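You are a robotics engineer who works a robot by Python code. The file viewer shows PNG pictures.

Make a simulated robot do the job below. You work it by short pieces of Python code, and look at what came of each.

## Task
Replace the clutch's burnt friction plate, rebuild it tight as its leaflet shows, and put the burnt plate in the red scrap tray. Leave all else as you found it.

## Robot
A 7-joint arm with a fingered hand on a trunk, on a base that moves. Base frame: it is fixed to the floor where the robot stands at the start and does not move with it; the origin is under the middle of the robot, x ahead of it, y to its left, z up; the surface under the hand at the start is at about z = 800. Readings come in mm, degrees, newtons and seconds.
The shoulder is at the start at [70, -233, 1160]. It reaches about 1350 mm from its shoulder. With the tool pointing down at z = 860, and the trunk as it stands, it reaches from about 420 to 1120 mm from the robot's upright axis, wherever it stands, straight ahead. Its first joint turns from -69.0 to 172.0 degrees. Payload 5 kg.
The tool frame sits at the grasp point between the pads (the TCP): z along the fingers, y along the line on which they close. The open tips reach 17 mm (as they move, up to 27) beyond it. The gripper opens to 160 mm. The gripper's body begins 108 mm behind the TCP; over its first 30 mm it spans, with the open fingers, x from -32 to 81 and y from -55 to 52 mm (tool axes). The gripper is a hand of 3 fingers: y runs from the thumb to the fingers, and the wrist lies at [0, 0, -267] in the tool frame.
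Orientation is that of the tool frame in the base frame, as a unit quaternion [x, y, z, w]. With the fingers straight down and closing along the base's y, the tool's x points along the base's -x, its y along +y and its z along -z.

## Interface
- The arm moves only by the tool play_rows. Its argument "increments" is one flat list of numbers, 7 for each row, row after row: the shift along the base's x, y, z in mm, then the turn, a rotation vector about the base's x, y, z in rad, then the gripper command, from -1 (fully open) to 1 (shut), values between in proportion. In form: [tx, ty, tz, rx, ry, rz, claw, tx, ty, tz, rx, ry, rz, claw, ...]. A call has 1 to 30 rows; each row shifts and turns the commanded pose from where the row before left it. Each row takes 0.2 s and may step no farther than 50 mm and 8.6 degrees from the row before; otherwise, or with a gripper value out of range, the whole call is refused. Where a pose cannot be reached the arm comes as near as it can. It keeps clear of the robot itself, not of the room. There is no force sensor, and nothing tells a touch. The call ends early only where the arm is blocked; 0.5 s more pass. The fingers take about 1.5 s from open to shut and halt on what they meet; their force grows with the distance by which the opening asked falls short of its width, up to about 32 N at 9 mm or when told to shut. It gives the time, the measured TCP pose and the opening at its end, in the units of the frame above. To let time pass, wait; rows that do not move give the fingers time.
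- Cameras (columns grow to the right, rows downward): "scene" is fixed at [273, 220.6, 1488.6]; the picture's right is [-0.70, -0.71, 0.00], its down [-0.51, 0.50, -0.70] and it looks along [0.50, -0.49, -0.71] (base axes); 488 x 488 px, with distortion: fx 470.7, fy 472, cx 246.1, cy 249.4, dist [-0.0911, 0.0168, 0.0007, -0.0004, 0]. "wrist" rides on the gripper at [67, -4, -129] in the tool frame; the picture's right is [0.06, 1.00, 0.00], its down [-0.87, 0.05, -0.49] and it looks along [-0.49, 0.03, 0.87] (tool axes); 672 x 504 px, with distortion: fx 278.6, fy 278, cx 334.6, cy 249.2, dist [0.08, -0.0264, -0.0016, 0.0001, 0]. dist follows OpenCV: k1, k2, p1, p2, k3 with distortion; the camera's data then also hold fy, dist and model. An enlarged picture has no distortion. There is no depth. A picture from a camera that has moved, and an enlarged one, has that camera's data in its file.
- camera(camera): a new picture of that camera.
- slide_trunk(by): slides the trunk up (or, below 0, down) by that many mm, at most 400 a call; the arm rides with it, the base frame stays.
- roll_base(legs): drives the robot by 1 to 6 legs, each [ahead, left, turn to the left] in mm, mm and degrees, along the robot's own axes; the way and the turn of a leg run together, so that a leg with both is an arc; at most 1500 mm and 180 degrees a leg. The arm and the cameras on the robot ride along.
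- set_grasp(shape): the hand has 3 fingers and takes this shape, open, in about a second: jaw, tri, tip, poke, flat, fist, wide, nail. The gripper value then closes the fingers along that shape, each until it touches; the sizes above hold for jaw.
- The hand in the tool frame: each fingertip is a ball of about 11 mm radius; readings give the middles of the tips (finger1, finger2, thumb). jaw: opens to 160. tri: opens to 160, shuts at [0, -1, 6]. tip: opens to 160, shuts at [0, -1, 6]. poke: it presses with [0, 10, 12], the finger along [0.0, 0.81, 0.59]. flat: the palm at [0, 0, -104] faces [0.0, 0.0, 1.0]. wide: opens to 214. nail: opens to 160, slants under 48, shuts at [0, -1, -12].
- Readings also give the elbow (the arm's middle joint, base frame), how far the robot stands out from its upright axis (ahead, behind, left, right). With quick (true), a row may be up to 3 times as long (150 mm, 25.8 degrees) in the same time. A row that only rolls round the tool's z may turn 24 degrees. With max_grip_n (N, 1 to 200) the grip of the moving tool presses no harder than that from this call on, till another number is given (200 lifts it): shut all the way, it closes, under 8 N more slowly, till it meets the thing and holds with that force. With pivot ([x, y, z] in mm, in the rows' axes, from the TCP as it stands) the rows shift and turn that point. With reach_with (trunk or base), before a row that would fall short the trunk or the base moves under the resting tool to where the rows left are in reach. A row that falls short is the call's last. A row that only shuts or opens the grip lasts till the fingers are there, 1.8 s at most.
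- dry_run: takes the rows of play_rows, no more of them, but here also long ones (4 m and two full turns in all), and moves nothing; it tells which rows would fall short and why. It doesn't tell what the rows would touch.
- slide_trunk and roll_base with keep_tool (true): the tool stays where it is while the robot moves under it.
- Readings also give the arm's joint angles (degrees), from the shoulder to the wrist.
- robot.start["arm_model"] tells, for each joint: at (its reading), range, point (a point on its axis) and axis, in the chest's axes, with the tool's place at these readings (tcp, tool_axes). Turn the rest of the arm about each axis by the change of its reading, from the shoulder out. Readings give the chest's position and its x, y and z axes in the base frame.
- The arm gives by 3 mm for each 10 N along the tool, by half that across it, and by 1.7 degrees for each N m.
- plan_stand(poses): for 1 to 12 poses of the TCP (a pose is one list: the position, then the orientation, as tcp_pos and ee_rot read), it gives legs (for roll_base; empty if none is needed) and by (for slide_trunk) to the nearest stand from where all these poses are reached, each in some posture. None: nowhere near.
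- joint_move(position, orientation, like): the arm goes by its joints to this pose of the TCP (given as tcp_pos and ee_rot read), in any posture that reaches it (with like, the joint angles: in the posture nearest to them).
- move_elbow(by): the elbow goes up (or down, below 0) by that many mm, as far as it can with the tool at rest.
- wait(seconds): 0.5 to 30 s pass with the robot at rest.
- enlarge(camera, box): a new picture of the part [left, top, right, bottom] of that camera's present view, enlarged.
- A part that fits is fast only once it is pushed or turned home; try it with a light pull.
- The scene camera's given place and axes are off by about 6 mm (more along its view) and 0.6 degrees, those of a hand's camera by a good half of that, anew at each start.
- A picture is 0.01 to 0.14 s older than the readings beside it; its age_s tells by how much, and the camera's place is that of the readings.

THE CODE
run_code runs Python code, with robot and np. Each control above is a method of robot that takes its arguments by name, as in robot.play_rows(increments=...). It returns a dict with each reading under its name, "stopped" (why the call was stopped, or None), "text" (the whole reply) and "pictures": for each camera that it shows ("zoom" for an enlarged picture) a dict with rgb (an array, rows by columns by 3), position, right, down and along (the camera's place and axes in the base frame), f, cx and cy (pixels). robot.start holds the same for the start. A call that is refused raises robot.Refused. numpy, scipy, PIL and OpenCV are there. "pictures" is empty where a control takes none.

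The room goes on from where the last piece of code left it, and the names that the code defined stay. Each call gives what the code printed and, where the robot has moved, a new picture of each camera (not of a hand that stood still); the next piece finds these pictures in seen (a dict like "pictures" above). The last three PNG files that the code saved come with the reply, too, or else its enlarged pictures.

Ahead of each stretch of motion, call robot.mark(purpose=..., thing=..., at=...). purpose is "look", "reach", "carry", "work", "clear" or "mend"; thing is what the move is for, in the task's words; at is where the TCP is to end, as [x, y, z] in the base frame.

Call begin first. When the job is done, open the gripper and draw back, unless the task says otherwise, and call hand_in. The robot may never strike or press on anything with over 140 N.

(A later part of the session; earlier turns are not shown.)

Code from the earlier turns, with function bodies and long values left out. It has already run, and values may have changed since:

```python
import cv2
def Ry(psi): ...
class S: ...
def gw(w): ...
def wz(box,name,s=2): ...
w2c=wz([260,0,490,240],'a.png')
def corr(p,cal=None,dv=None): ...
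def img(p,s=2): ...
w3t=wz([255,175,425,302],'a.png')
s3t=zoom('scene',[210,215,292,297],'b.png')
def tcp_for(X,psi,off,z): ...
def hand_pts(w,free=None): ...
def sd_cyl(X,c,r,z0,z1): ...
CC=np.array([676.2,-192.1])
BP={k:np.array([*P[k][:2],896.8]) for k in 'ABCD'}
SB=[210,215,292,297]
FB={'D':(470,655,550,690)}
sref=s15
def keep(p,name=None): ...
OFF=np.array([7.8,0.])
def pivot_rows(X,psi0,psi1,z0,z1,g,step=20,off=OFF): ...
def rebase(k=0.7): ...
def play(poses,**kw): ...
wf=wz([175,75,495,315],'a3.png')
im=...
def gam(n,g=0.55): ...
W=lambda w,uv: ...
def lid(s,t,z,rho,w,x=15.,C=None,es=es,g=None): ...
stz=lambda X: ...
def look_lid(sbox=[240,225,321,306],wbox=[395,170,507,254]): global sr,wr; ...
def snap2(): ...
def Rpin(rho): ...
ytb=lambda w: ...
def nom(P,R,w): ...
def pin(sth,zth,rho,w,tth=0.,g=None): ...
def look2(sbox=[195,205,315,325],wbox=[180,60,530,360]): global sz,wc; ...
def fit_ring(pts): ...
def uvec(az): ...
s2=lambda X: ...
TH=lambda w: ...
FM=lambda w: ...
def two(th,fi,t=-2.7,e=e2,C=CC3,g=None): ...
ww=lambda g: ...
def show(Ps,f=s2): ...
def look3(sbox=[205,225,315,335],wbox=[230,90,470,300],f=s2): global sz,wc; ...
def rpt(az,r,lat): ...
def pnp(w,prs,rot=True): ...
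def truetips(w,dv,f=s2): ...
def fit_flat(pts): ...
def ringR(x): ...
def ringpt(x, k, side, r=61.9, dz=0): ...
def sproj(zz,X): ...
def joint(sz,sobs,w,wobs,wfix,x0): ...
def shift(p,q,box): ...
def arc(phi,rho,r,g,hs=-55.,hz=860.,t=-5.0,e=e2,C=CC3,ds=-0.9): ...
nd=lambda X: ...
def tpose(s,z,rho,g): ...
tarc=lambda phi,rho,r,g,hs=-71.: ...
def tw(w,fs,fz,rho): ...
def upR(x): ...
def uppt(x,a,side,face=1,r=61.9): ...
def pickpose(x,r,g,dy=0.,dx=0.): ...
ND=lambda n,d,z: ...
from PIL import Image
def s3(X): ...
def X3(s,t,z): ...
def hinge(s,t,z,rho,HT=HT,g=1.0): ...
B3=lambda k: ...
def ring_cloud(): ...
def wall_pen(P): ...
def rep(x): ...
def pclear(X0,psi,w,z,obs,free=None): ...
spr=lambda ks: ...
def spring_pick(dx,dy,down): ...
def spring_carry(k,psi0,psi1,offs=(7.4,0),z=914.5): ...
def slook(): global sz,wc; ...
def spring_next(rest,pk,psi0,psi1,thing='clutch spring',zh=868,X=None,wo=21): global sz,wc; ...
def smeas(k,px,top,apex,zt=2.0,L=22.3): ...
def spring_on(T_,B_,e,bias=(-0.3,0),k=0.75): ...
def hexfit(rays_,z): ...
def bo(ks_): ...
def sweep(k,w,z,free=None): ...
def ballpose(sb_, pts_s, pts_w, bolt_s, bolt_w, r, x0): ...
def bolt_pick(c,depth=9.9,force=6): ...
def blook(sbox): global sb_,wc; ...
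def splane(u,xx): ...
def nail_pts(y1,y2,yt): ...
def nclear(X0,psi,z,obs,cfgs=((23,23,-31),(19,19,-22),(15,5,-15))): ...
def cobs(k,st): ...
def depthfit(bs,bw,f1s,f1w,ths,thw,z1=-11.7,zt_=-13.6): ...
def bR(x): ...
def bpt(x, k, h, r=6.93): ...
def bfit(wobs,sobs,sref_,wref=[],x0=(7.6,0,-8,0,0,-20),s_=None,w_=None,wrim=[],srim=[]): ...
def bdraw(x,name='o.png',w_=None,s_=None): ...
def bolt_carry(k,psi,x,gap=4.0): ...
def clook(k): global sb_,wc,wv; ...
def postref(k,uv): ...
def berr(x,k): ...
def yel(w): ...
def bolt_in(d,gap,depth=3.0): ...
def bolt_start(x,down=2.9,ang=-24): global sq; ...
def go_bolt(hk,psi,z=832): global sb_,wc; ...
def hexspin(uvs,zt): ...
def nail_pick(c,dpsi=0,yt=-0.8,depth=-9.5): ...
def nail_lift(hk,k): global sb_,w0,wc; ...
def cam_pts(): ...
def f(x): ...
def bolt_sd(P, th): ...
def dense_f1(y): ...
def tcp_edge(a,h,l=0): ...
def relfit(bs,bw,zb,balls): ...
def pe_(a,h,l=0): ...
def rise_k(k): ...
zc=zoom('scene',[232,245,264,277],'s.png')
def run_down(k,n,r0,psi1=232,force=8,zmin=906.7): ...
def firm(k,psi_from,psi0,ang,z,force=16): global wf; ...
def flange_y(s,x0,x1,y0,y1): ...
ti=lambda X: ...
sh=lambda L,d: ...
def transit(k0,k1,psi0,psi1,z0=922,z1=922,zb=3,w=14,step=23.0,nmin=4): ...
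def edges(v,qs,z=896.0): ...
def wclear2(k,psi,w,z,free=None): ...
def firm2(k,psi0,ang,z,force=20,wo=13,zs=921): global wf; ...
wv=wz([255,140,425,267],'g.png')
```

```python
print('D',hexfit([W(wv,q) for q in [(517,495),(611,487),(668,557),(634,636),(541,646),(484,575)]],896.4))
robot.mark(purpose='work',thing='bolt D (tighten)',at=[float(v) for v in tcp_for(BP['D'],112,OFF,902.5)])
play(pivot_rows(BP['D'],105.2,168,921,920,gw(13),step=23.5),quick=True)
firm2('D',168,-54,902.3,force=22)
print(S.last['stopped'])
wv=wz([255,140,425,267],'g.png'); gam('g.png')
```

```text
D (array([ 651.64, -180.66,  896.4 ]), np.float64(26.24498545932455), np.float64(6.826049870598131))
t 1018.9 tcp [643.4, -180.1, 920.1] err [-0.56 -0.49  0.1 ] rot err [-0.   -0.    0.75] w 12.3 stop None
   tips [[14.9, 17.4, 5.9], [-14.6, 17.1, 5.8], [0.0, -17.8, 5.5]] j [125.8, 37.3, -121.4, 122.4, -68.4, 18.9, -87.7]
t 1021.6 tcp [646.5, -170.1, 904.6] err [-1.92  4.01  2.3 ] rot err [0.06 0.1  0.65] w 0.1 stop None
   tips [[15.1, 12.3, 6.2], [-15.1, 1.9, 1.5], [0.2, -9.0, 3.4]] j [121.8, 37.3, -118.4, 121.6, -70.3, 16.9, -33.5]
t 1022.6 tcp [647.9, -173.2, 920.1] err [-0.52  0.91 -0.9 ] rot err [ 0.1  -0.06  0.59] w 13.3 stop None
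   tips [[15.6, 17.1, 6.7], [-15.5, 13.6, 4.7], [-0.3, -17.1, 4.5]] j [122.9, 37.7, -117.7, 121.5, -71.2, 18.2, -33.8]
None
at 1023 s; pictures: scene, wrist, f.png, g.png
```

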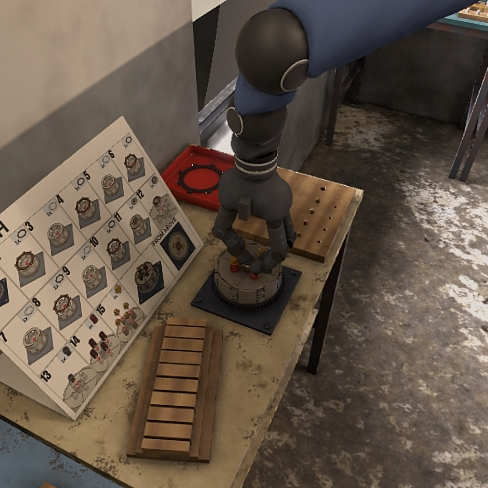

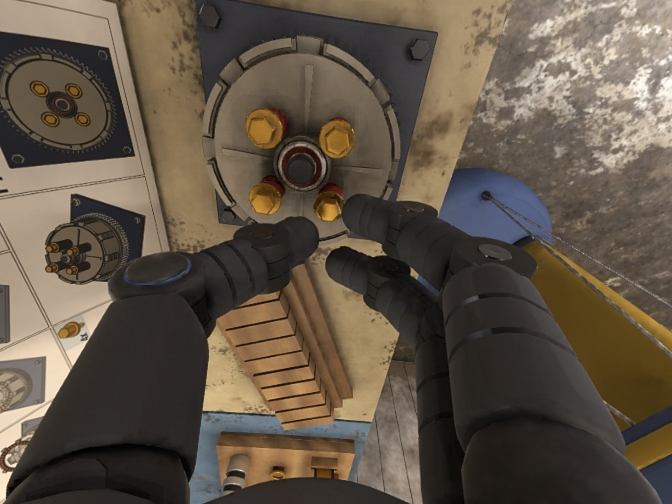

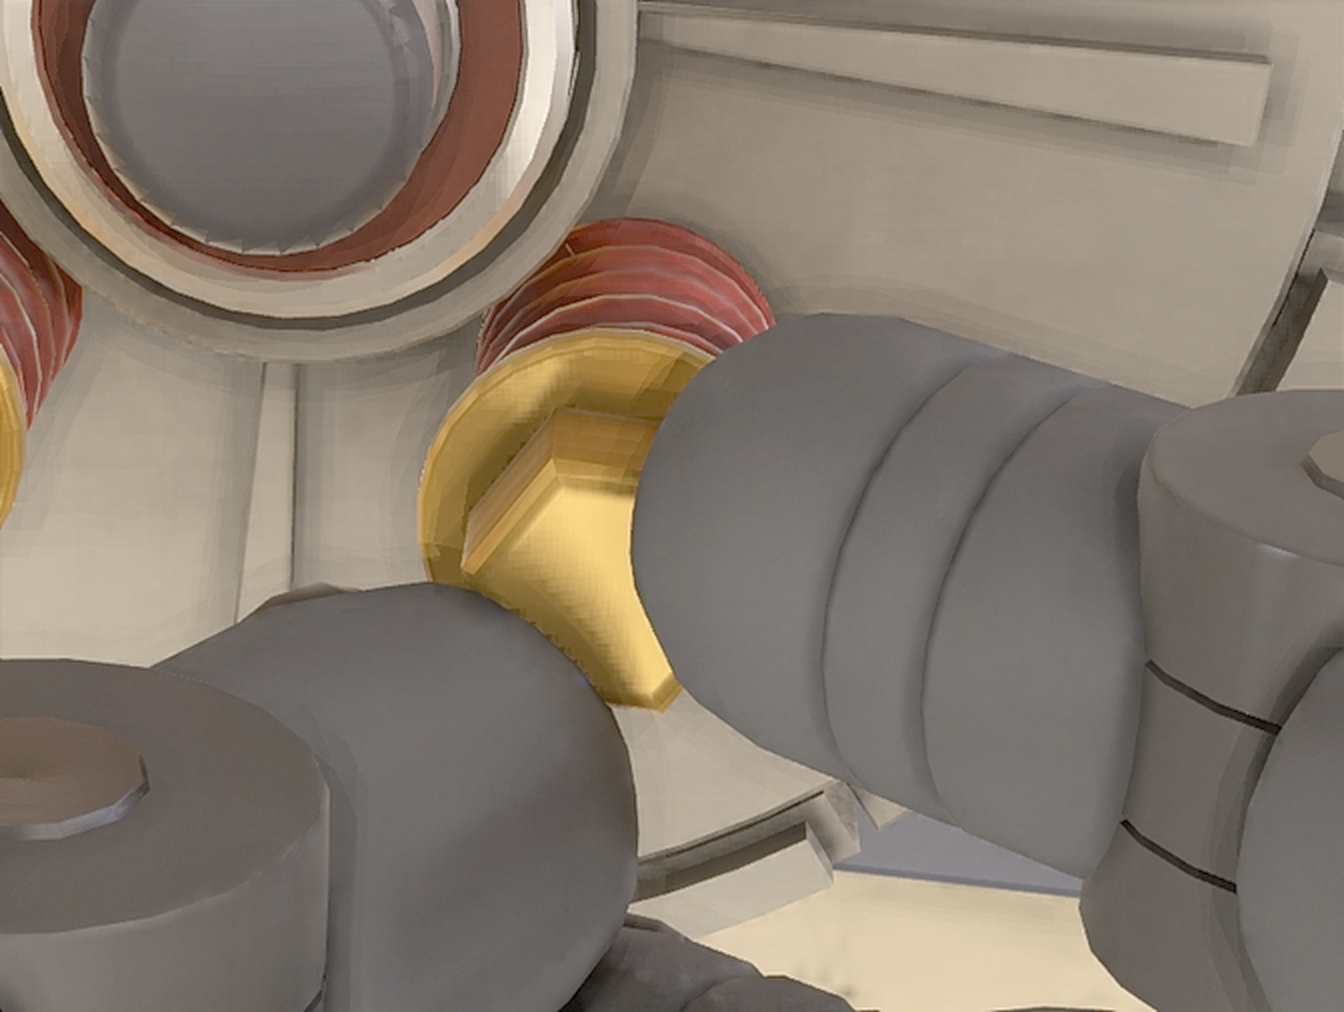

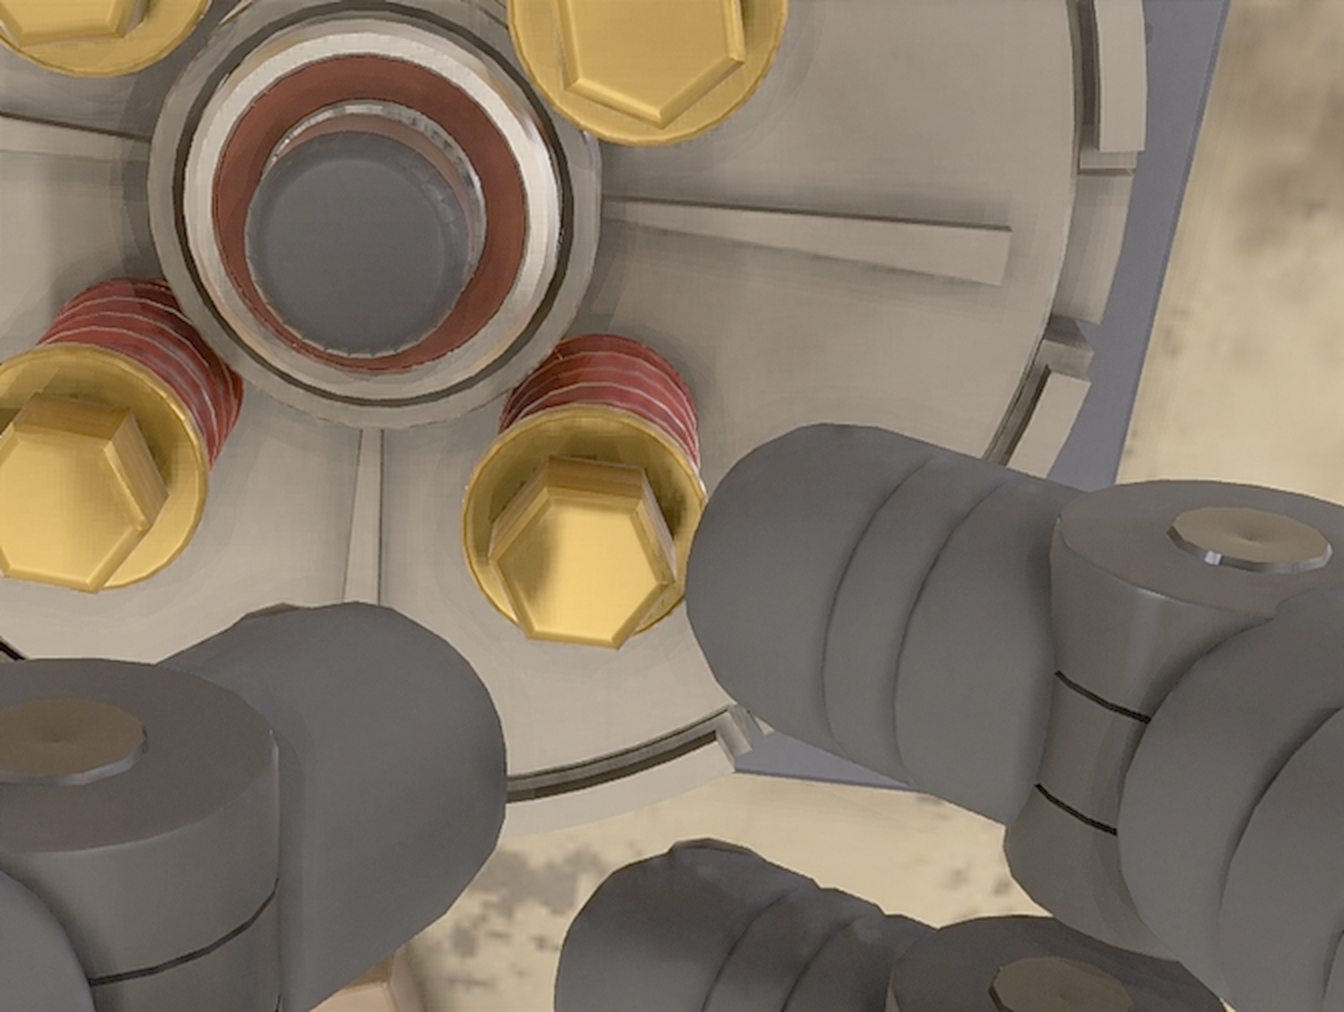

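```python
print('D',hexfit([W(wv,q) for q in [(546,487),(642,497),(674,585),(618,650),(526,638),(490,560)]],896.4))
print('D held',edges(wf,[(465,570),(554,458),(640,465)]))
print(FB,SB)
import glob,os
print(sorted(glob.glob('*.png'),key=os.path.getmtime)[-12:])
wv2=wz([305,182,355,228],'h.png'); gam('h.png')
```

```text
D (array([ 652.49, -181.19,  896.4 ]), np.float64(19.720606541295535), np.float64(6.812839022580909))
D held (array([20.4, 23.1]), np.float64(21.770654006639102))
{'D': (470, 655, 550, 690), 'A': (345, 405, 430, 440), 'B': (575, 480, 660, 515), 'C': (235, 570, 320, 605)} [210, 215, 292, 297]
['ow.png', 'os.png', 'r.png', 'c0.png', 'c.png', 'q.png', 'b.png', 's.png', 'v.png', 'h.png', 'f.png', 'g.png']
at 1023 s; pictures: h.png
```

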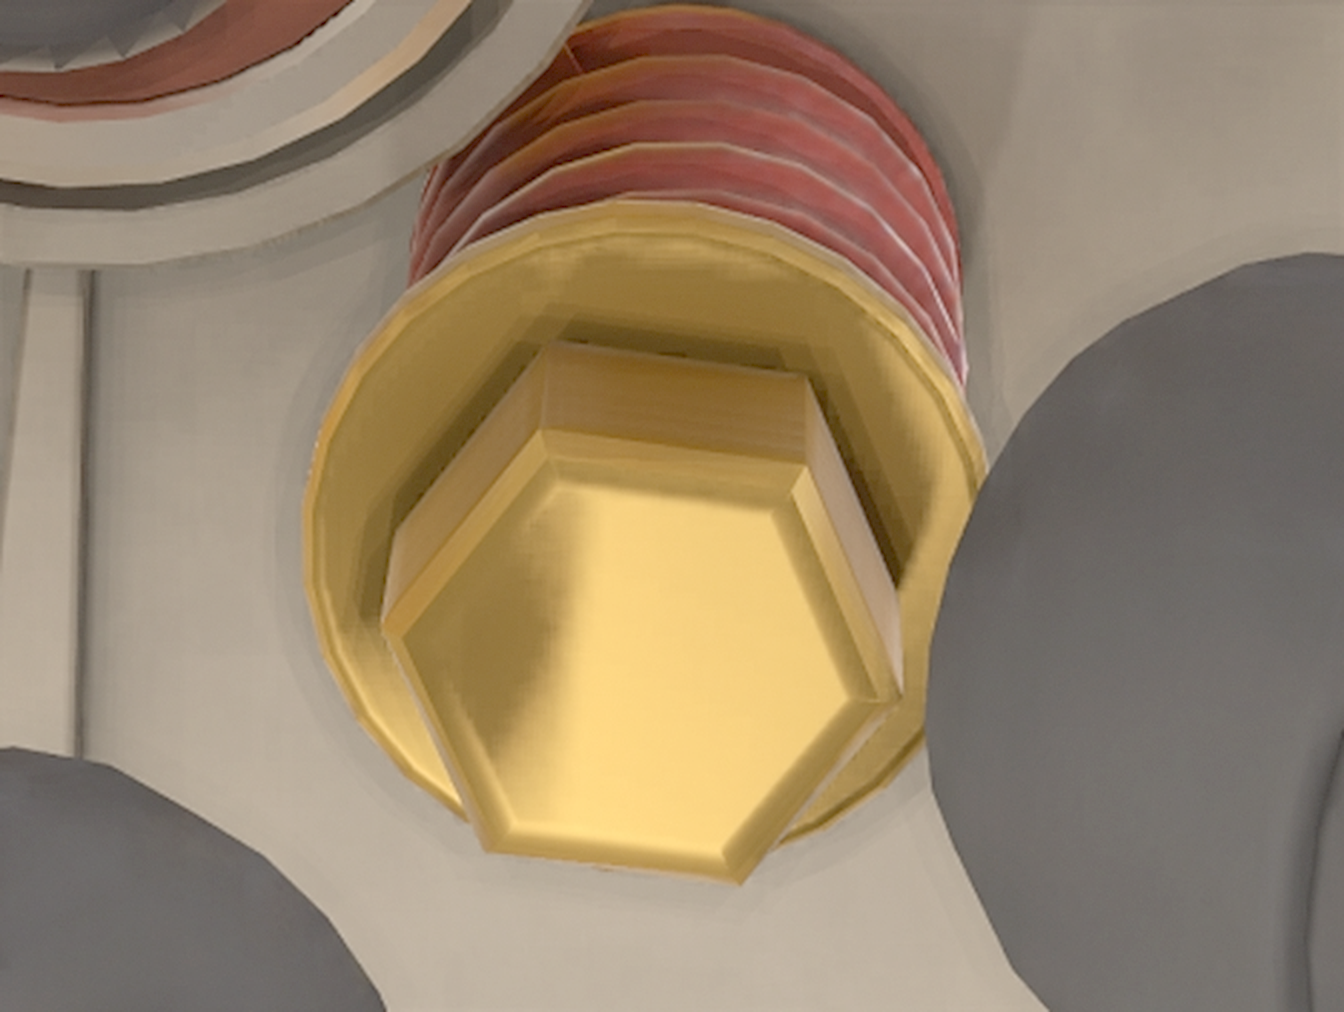

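```python
from scipy.ndimage import map_coordinates, gaussian_filter
def projc(p,P):
    d=np.atleast_2d(P)-np.array(p['position']); x=d@np.array(p['right']);y=d@np.array(p['down']);z=d@np.array(p['along'])
    return np.c_[p['cx']+p['f']*x/z,p['cy']+p['f']*y/z]
def polar(v,c,z,r0=8.3,r1=11,nr=136,nth=1440):
    p=corr(v); th=np.arange(nth)*2*np.pi/nth; rr=np.linspace(r0,r1,nr)
    P=np.stack([c[0]+rr[:,None]*np.cos(th),c[1]+rr[:,None]*np.sin(th),np.full((nr,nth),z)],-1).reshape(-1,3)
    uv=projc(p,P); I=v['rgb'].astype(np.float32)
    out=np.stack([map_coordinates(I[...,k],[uv[:,1],uv[:,0]],order=3,cval=0) for k in range(3)],-1).reshape(nr,nth,3)
    return out
c,az,_=hexfit([W(wv2,q) for q in [(541,428),(806,464),(903,697),(742,885),(486,851),(382,632)]],896.0); print(c,az)
Pm=polar(wv2,c,888.3)
Image.fromarray(np.clip(255*(np.clip(Pm,0,255)/255)**0.7,0,255).astype(np.uint8)[::-1]).resize((1440,544)).save('h.png')
```

```text
[ 652.39 -181.08  896.  ] 19.878260845938517
at 1023 s; pictures: h.png
```

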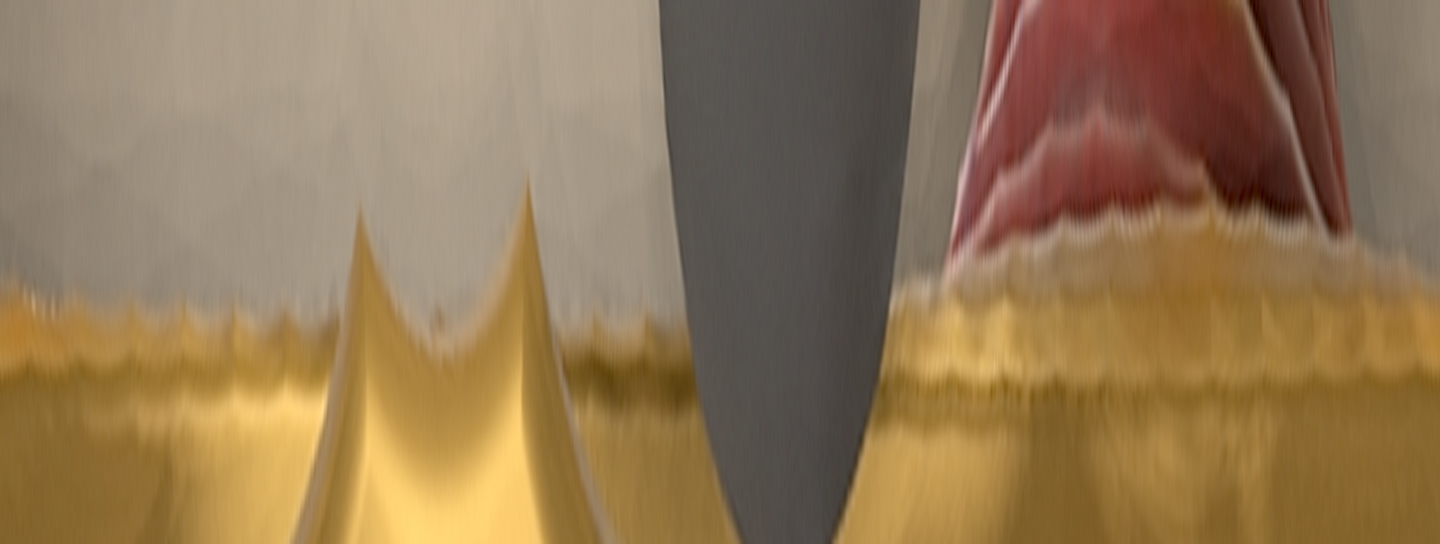

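```python
def bolt_angle(k,name=None):
    p=keep(robot.camera(camera='wrist')['pictures']['wrist'])
    pc=corr(p); P=np.array([*BP[k],892.]); d=P-pc['position']
    xy=np.array([[d@pc['right']/(d@pc['along']),d@pc['down']/(d@pc['along']),1.]])
    K=np.array([[p['f'],0,p['cx']],[0,p['fy'],p['cy']],[0,0,1]])
    u,v=cv2.projectPoints(xy,np.zeros(3),np.zeros(3),K,np.array(p['dist']))[0][0,0]
    z=keep(robot.enlarge(camera='wrist',box=[int(u-32),int(v-24),int(u+32),int(v+24)])['pictures']['zoom'])
    return z
def flange_phase(v,c0,z=888.3):
    c=np.array(c0[:2],float); rr=np.linspace(7.5,12,226); th=np.arange(1440)*2*np.pi/1440
    for it in range(3):
        Pm=polar(v,c,z,7.5,12,226); y=(Pm[...,1]-Pm[...,2])/(Pm.sum(2)+30)
        y=gaussian_filter(y,(1.5,2),mode=['nearest','wrap'])
        gr=-np.gradient(y,axis=0); gr[:25]=0; gr[-25:]=0
        i=gr.argmax(0); w=gr.max(0)
        ii=np.clip(i[None]+np.arange(-5,6)[:,None],0,225); ww=np.take_along_axis(np.clip(gr,0,None),ii,0)**2
        r=(rr[ii]*ww).sum(0)/(ww.sum(0)+1e-12)
        ok=w>0.35*np.median(w)
        for _ in range(5):
            A_=np.c_[np.ones(1440),np.cos(th),np.sin(th),np.cos(2*th),np.sin(2*th)]
            co=np.linalg.lstsq(A_[ok],r[ok],rcond=None)[0]; res=r-A_@co
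            ok=(w>0.35*np.median(w))&(abs(res)<max(0.12,2*np.median(abs(res[ok]))))
        c=c+co[1:3]
    sm=gaussian_filter(np.where(ok,res,0),25,mode='wrap')/np.maximum(gaussian_filter(ok*1.0,25,mode='wrap'),1e-3)
    hp=np.where(ok,res-sm,0); F={n:(hp*np.exp(1j*n*th)).sum()/ok.sum()*2 for n in (24,28,32)}
    return c,round(co[0],2),ok.mean().round(2),{n:round(abs(f),4) for n,f in F.items()},np.degrees(np.angle(F[28]))/28%(360/28)
Z={}
for k in 'ABCD':
    Z[k]=bolt_angle(k); print(k,flange_phase(Z[k],BP[k]))
im=np.vstack([np.hstack([Z['A']['rgb'],Z['B']['rgb']]),np.hstack([Z['C']['rgb'],Z['D']['rgb']])])
Image.fromarray(im).save('h.png'); gam('h.png'); print(im.shape)
```

```text
Traceback (most recent call last):
  File "code384", line 29, in <module>
    Z[k]=bolt_angle(k); print(k,flange_phase(Z[k],BP[k]))
         ~~~~~~~~~~^^^
  File "code384", line 3, in bolt_angle
    pc=corr(p); P=np.array([*BP[k],892.]); d=P-pc['position']
                                             ~^~~~~~~~~~~~~~~
ValueError: operands could not be broadcast together with shapes (4,) (3,)
at 1023 s; pictures: none, as the robot has not moved
```

```python
def bolt_pic(k):
    p=keep(robot.camera(camera='wrist')['pictures']['wrist'])
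    pc=corr(p); P=np.array([BP[k][0],BP[k][1],892.]); d=P-pc['position']
    xy=np.array([[d@pc['right']/(d@pc['along']),d@pc['down']/(d@pc['along']),1.]])
    K=np.array([[p['f'],0,p['cx']],[0,p['fy'],p['cy']],[0,0,1]])
    u,v=cv2.projectPoints(xy,np.zeros(3),np.zeros(3),K,np.array(p['dist']))[0][0,0]
    return keep(robot.enlarge(camera='wrist',box=[int(u-32),int(v-24),int(u+32),int(v+24)])['pictures']['zoom'])
Z={}
for k in 'ABCD':
    Z[k]=bolt_pic(k); print(k,flange_phase(Z[k],BP[k]))
im=np.vstack([np.hstack([Z['A']['rgb'],Z['B']['rgb']]),np.hstack([Z['C']['rgb'],Z['D']['rgb']])])
Image.fromarray(im).save('h.png'); gam('h.png'); print(im.shape)
```

```text
A (array([ 701.44, -203.09]), np.float64(9.46), np.float64(0.9), {24: np.float64(0.0028), 28: np.float64(0.0271), 32: np.float64(0.0046)}, np.float64(7.72277097407152))
B (array([ 666.02, -216.61]), np.float64(9.45), np.float64(0.97), {24: np.float64(0.0032), 28: np.float64(0.0304), 32: np.float64(0.0062)}, np.float64(11.230729013393354))
C (array([ 687.88, -167.78]), np.float64(9.54), np.float64(0.79), {24: np.float64(0.0086), 28: np.float64(0.0218), 32: np.float64(0.0052)}, np.float64(4.037830261688835))
D (array([ 652.6 , -181.22]), np.float64(9.45), np.float64(0.55), {24: np.float64(0.0093), 28: np.float64(0.0218), 32: np.float64(0.0018)}, np.float64(8.213912490746667))
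(1012, 1344, 3)
at 1023 s; pictures: h.png
```

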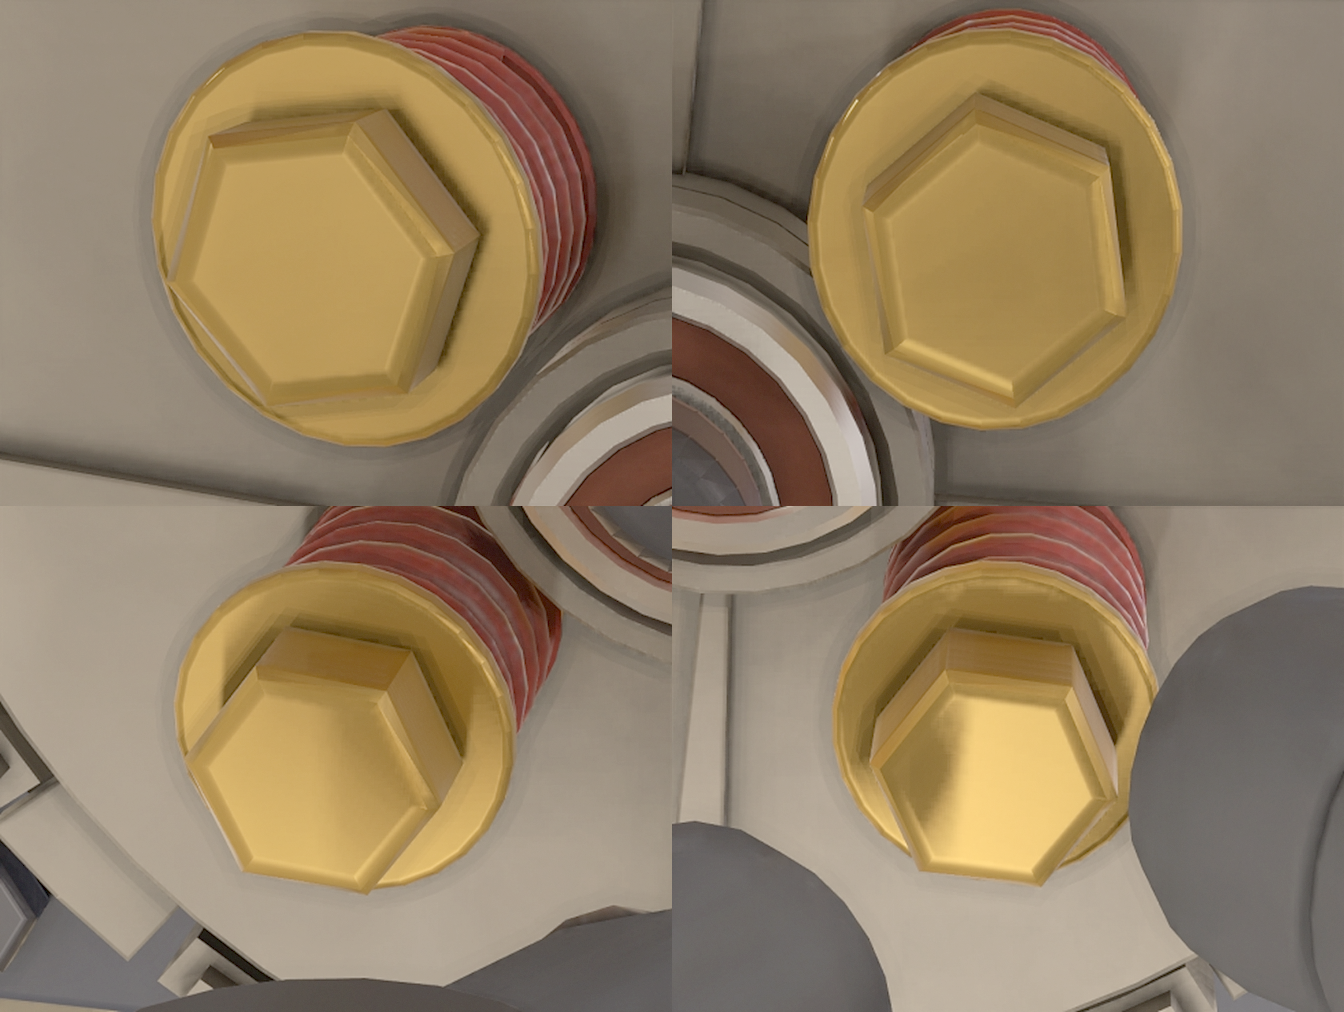

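```python
robot.mark(purpose='reach',thing='bolt A',at=[float(v) for v in tcp_for(BP['A'],-6,OFF,921)])
play(transit('D','A',114,-6,921,921,zb=2,w=13),quick=True)
sN=robot.enlarge(camera='scene',box=SB)['pictures']['zoom']
im=np.hstack([np.array(img(sref,2)),np.array(img(sN,2))]); Image.fromarray(im).save('h.png'); gam('h.png')
Image.fromarray(np.array(img(s3t,2))).save('g.png'); gam('g.png')
```

```text
t 1024.6 tcp [707.0, -203.4, 919.8] err [-1.62  0.53 -1.2 ] rot err [0.01 0.11 0.73] w 11.8 stop None
   tips [[15.0, 17.0, 6.8], [-14.7, 17.0, 6.1], [0.2, -18.3, 5.3]] j [122.6, 37.5, -120.4, 113.4, -71.5, 19.4, 77.6]
at 1025 s; pictures: scene, wrist, h.png, g.png
```

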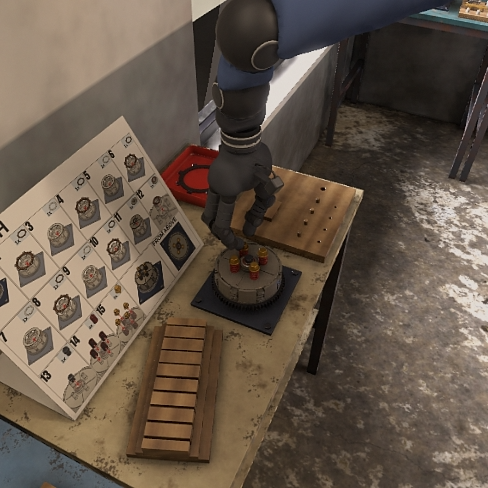

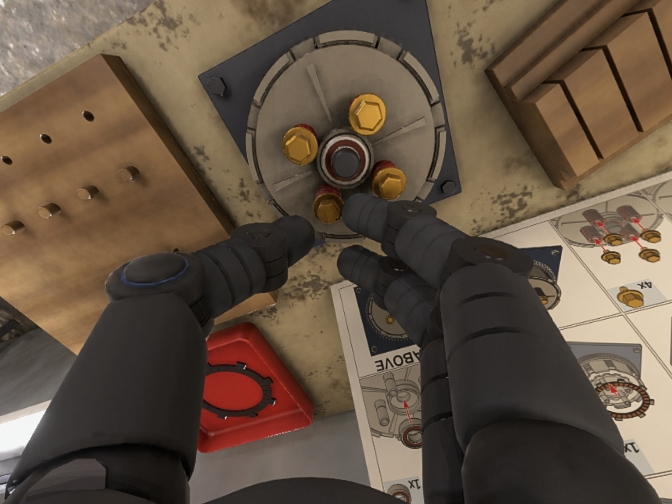

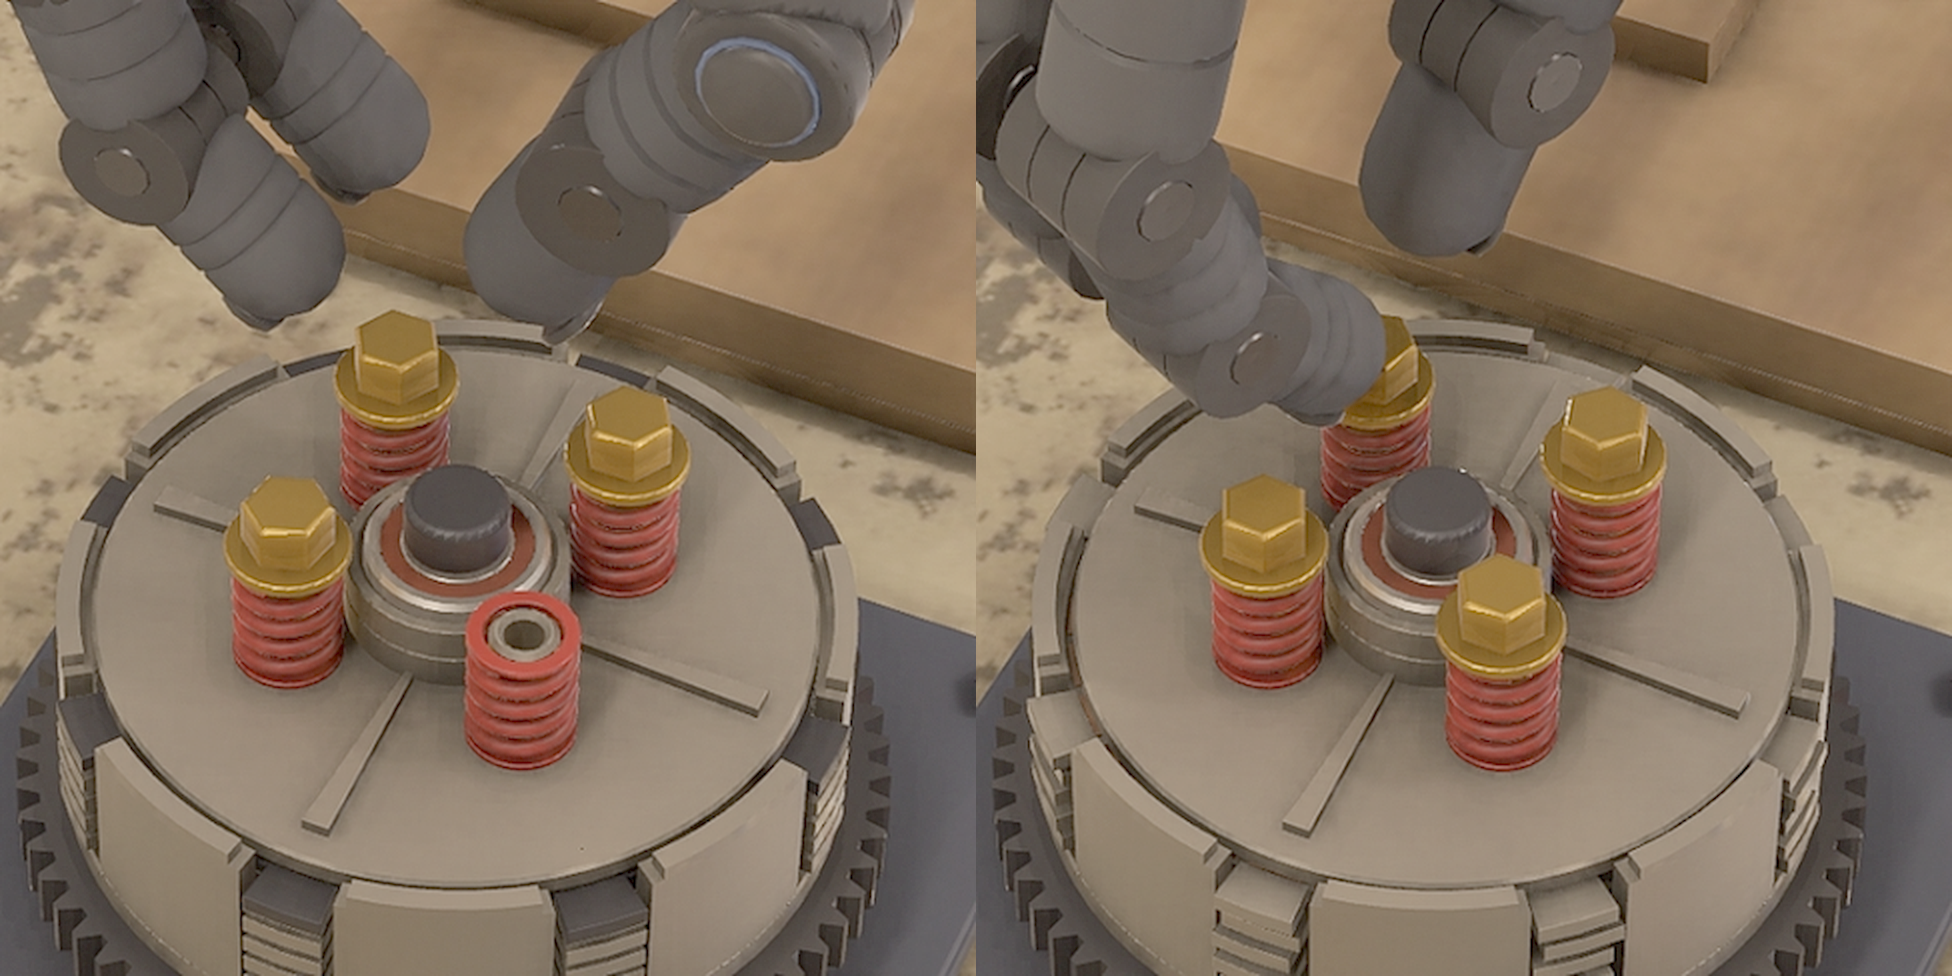

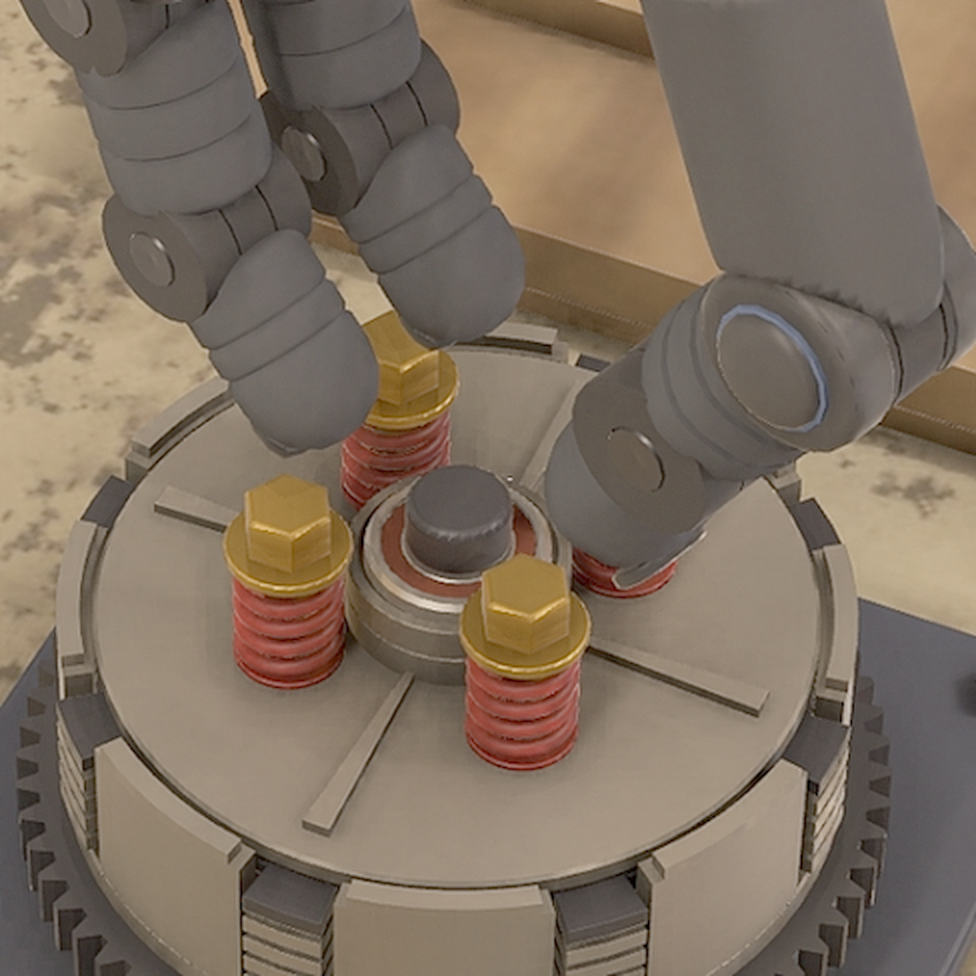

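```python
def subshift(sa,sb,box,feat='yel'):
    def F(s):
        I=s['rgb'].astype(np.float32)
        y=np.clip((I[...,1]-I[...,2])/(I.sum(2)+30)*3,0,1) if feat=='yel' else (np.clip((I[...,0]-I[...,1])/(I.sum(2)+30)*3,0,1) if feat=='red' else np.log(I.sum(2)+20))
        return gaussian_filter(y,0.8)
    A_,B_=F(sa),F(sb); x0,y0,x1,y1=[b/2 for b in box]
    yy,xx=np.mgrid[y0:y1:0.5,x0:x1:0.5]; t=map_coordinates(A_,[yy,xx],order=3); t=(t-t.mean())/t.std()
    def cost(d):
        u=map_coordinates(B_,[yy+d[1],xx+d[0]],order=3); u=(u-u.mean())/u.std(); return 1-(u*t).mean()
    from scipy.optimize import minimize
    r=minimize(cost,[0.1,0.1],method='Nelder-Mead',options=dict(initial_simplex=[[0,0],[0.7,0],[0,0.7]],xatol=0.005,fatol=1e-6))
    return round(-r.x[1]/4.66,3),round(r.x[0]/6.83,3),round(1-r.fun,3)
FB2={'D':(480,664,570,690),'C':(240,578,335,605),'B':(585,486,675,512),'A':(390,410,450,438)}
for k in 'BCD':
    print(k,'s3t',subshift(s3t,sN,FB2[k]) if k!='B' else None,'sref',subshift(sref,sN,FB2[k]) if k!='D' else None)
print('C sref vs s3t',subshift(s3t,sref,FB2['C']),'A',subshift(s3t,sref,FB2['A']))
print('basket',subshift(s3t,sN,(325,880,570,930),'g'),subshift(s3t,sN,(90,730,260,880),'g'),'rib',subshift(s3t,sN,(295,740,380,845),'g'), 'pusher',subshift(s3t,sN,(385,500,470,600),'g'))
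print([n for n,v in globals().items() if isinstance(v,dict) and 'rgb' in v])
```

```text
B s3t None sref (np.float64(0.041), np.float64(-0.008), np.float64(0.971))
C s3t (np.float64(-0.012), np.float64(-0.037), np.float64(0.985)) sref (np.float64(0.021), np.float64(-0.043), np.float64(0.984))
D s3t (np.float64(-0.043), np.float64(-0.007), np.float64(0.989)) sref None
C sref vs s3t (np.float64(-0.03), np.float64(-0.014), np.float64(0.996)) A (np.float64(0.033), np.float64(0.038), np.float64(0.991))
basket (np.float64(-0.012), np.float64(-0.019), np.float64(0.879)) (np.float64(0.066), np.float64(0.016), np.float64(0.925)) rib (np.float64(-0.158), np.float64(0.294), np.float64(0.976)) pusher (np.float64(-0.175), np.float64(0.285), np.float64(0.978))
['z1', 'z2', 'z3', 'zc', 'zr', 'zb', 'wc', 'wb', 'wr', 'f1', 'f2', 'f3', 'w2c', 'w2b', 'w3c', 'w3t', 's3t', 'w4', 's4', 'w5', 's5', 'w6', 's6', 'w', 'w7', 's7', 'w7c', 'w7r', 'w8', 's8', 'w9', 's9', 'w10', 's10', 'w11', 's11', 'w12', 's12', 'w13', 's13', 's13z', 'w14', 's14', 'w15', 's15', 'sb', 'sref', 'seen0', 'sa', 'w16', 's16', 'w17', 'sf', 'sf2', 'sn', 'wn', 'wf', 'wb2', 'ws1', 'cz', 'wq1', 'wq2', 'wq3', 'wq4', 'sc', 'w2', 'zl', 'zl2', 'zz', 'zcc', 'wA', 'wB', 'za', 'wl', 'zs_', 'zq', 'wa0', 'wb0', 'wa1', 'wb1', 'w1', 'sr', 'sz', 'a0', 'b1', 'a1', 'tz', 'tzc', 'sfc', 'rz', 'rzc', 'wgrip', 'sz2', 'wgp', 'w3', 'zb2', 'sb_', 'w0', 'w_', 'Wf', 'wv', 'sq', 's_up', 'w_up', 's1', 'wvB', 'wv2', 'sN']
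at 1025 s; pictures: none, as the robot has not moved
```

```python
ims=[]
for n in ['zc','wc','w2c','w3c','w3t','w4']:
    v=globals()[n]; I=Image.fromarray(v['rgb']).resize((672,504) if v['rgb'].shape[1]>500 else (504,504)); J=Image.new('RGB',(672,504)); J.paste(I); ims.append(np.array(J)); print(n,v['rgb'].shape,v['f'],'Rt' in v,np.round(v['position']))
Image.fromarray(np.vstack([np.hstack(ims[:3]),np.hstack(ims[3:])])).save('h.png'); gam('h.png')
```

```text
zc (488, 488, 3) 7013.5 False [ 273.  221. 1489.]
wc (506, 672, 3) 1762.4 True [ 640. -129. 1028.]
w2c (506, 672, 3) 614.8 True [ 619. -188. 1117.]
w3c (506, 672, 3) 533.4 True [ 653. -116. 1066.]
w3t (506, 672, 3) 1109.7 True [ 653. -116. 1066.]
w4 (506, 672, 3) 1109.7 True [ 640. -115. 1038.]
at 1025 s; pictures: none, as the robot has not moved
```

View h.png

```text
The path h.png is not an absolute path, it should start with `/`. Maybe you meant /h.png?
```

```python
for n in ['wc','w2c','w3c','w3t','w4']:
    v=globals()[n]
    for k in 'ABCD':
        try:
            # locate the flange by colour first
            uv=projc(corr(v),[BP[k][0],BP[k][1],888.3])[0]
            if not (20<uv[0]<650 and 20<uv[1]<485): continue
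            r=flange_phase(v,BP[k]); print(n,k,np.round(r[0],2),r[1],r[2],{a:float(b) for a,b in r[3].items()},round(r[4],1))
        except Exception as e: print(n,k,'x',e)
Image.fromarray(np.vstack([np.hstack(ims[:3]),np.hstack(ims[3:])])).save('q.png'); gam('q.png')
```

```text
wc C [ 686.44 -169.51] 9.28 0.32 {24: 0.0189, 28: 0.0119, 32: 0.0328} 12.7
w2c A [ 700.45 -203.69] 9.17 0.54 {24: 0.0108, 28: 0.0219, 32: 0.0089} 8.4
w2c B [ 664.84 -217.04] 9.41 0.55 {24: 0.0035, 28: 0.0033, 32: 0.0074} 2.0
w2c C [ 686.43 -168.28] 9.59 0.63 {24: 0.0092, 28: 0.0163, 32: 0.0071} 7.6
w2c D [ 650.84 -181.88] 9.55 0.81 {24: 0.0044, 28: 0.0121, 32: 0.0144} 8.4
w3c A [ 702.5  -202.37] 9.68 0.39 {24: 0.0469, 28: 0.0124, 32: 0.0439} 2.7
w3c B [ 665.51 -217.91] 9.49 0.41 {24: 0.0136, 28: 0.018, 32: 0.0078} 11.6
w3c C [ 687.41 -167.48] 9.31 0.39 {24: 0.0017, 28: 0.0071, 32: 0.0173} 2.3
w3c D [ 651.61 -181.71] 9.35 0.67 {24: 0.0324, 28: 0.0389, 32: 0.0341} 9.3
w3t A [ 702.07 -202.06] 9.4 0.5 {24: 0.0165, 28: 0.0501, 32: 0.0277} 9.9
w3t B [ 665.61 -218.16] 9.55 0.45 {24: 0.015, 28: 0.0102, 32: 0.0131} 3.2
w3t C [ 687.26 -167.48] 9.33 0.43 {24: 0.008, 28: 0.0218, 32: 0.0043} 7.6
w3t D [ 651.57 -181.44] 9.39 0.46 {24: 0.0235, 28: 0.0235, 32: 0.0109} 7.9
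w4 A [ 698.44 -203.04] 9.26 0.42 {24: 0.0172, 28: 0.03, 32: 0.0374} 10.2
w4 B [ 665.97 -217.67] 9.95 0.4 {24: 0.0181, 28: 0.0135, 32: 0.0211} 6.5
w4 C [ 686.81 -167.82] 9.45 0.28 {24: 0.0166, 28: 0.0208, 32: 0.0264} 5.5
w4 D [ 651.62 -181.27] 9.29 0.4 {24: 0.005, 28: 0.0097, 32: 0.0053} 5.5
at 1025 s; pictures: none, as the robot has not moved
```

```python
def crop_bolts(v,half=14):
    out=[]
    for k in 'ABCD':
        g=np.linspace(-half,half,336); xx,yy=np.meshgrid(g,-g)
        P=np.stack([BP[k][0]+xx,BP[k][1]+yy,np.full_like(xx,896.2)],-1).reshape(-1,3)
        uv=projc(corr(v),P); I=v['rgb'].astype(np.float32)
        out.append(np.stack([map_coordinates(I[...,c],[uv[:,1],uv[:,0]],order=3,cval=0) for c in range(3)],-1).reshape(336,336,3))
    return np.hstack(out)
now=np.hstack([crop_bolts(bolt_pic(k))[:,336*i:336*(i+1)] for i,k in enumerate('ABCD')])
im=np.vstack([crop_bolts(zc),crop_bolts(w2c),crop_bolts(w3t),crop_bolts(sref),now])
Image.fromarray((255*(np.clip(im,0,255)/255)**0.7).astype(np.uint8)).save('cmp.png')
```

```text
at 1025 s; pictures: cmp.png
```

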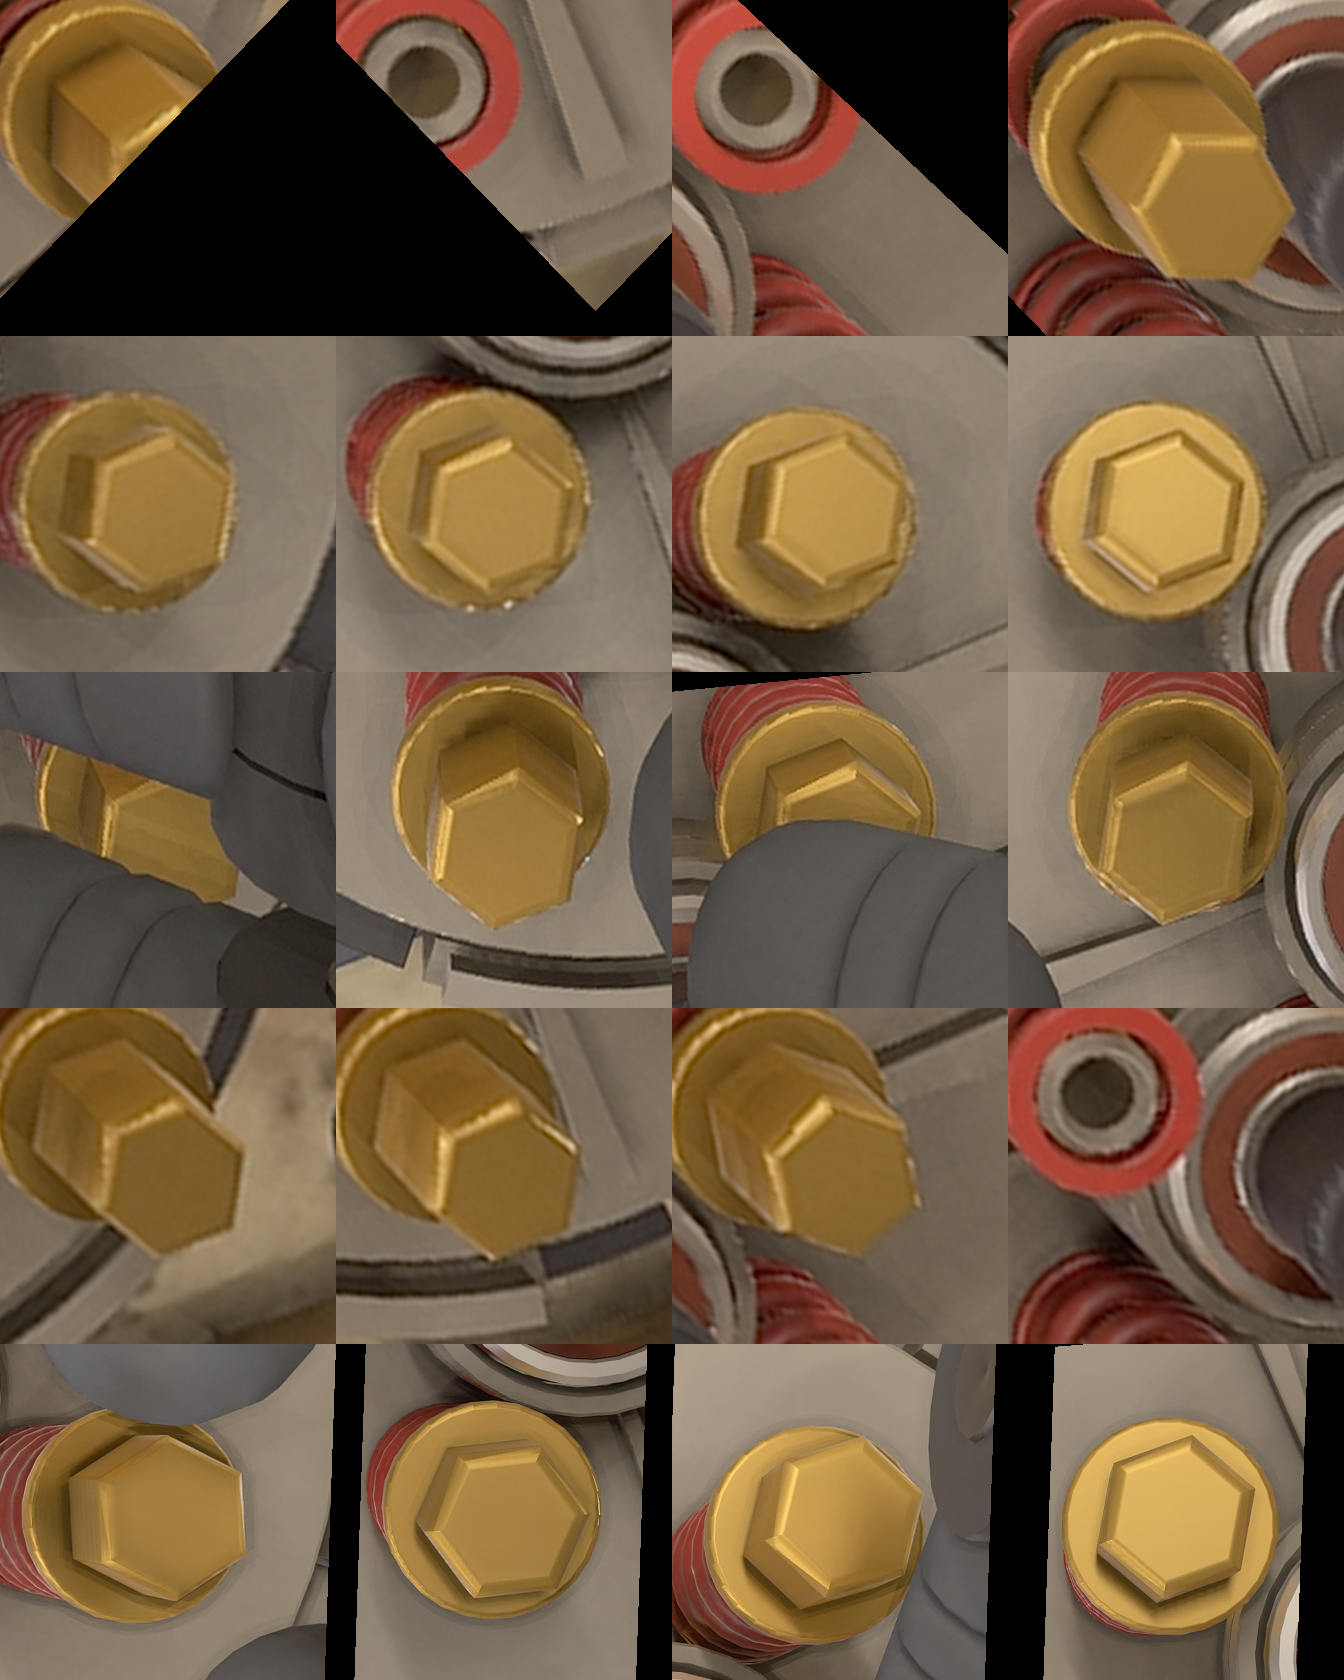

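```python
robot.mark(purpose='work',thing='bolt A (tighten)',at=[float(v) for v in tcp_for(BP['A'],-54,OFF,903)])
firm2('A',-6,-48,903,force=20)
print(S.last['stopped'])
now=np.hstack([crop_bolts(bolt_pic(k))[:,336*i:336*(i+1)] for i,k in enumerate('ABCD')])
Image.fromarray((255*(np.clip(now,0,255)/255)**0.7).astype(np.uint8)).save('cmp.png')
sN=robot.enlarge(camera='scene',box=SB)['pictures']['zoom']
FB2['A']=(352,408,440,438)
for k in 'ABCD':
    print(k,'s3t',subshift(s3t,sN,FB2[k]) if k in 'CD' else None,'sref',subshift(sref,sN,FB2[k]) if k!='D' else None, round(flange_phase(bolt_pic(k),BP[k])[4],1))
Image.fromarray(np.array(img(sN,2))).save('g.png'); gam('g.png')
```

```text
t 1027.2 tcp [702.8, -209.5, 902.9] err [-2.65 -0.08 -0.1 ] rot err [0.21 0.15 0.51] w 0.7 stop None
   tips [[14.5, 13.9, 6.3], [-14.8, 0.6, 2.0], [-0.5, -13.2, 5.0]] j [119.2, 39.2, -117.5, 113.7, -73.7, 17.1, 125.1]
t 1028.2 tcp [703.9, -208.0, 921.1] err [-1.55  1.42  0.1 ] rot err [0.21 0.15 0.51] w 11.2 stop None
   tips [[14.2, 18.2, 6.8], [-14.5, 12.4, 4.5], [0.3, -18.0, 5.3]] j [123.2, 38.0, -120.9, 113.8, -71.4, 19.6, 125.6]
None
A s3t None sref (np.float64(-0.036), np.float64(0.056), np.float64(0.988)) 6.4
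B s3t None sref (np.float64(0.041), np.float64(-0.018), np.float64(0.971)) 11.3
C s3t (np.float64(-0.016), np.float64(-0.021), np.float64(0.987)) sref (np.float64(0.017), np.float64(-0.025), np.float64(0.986)) 3.9
D s3t (np.float64(-0.052), np.float64(0.018), np.float64(0.988)) sref None 7.3
at 1028 s; pictures: scene, wrist, f.png, cmp.png, g.png
```

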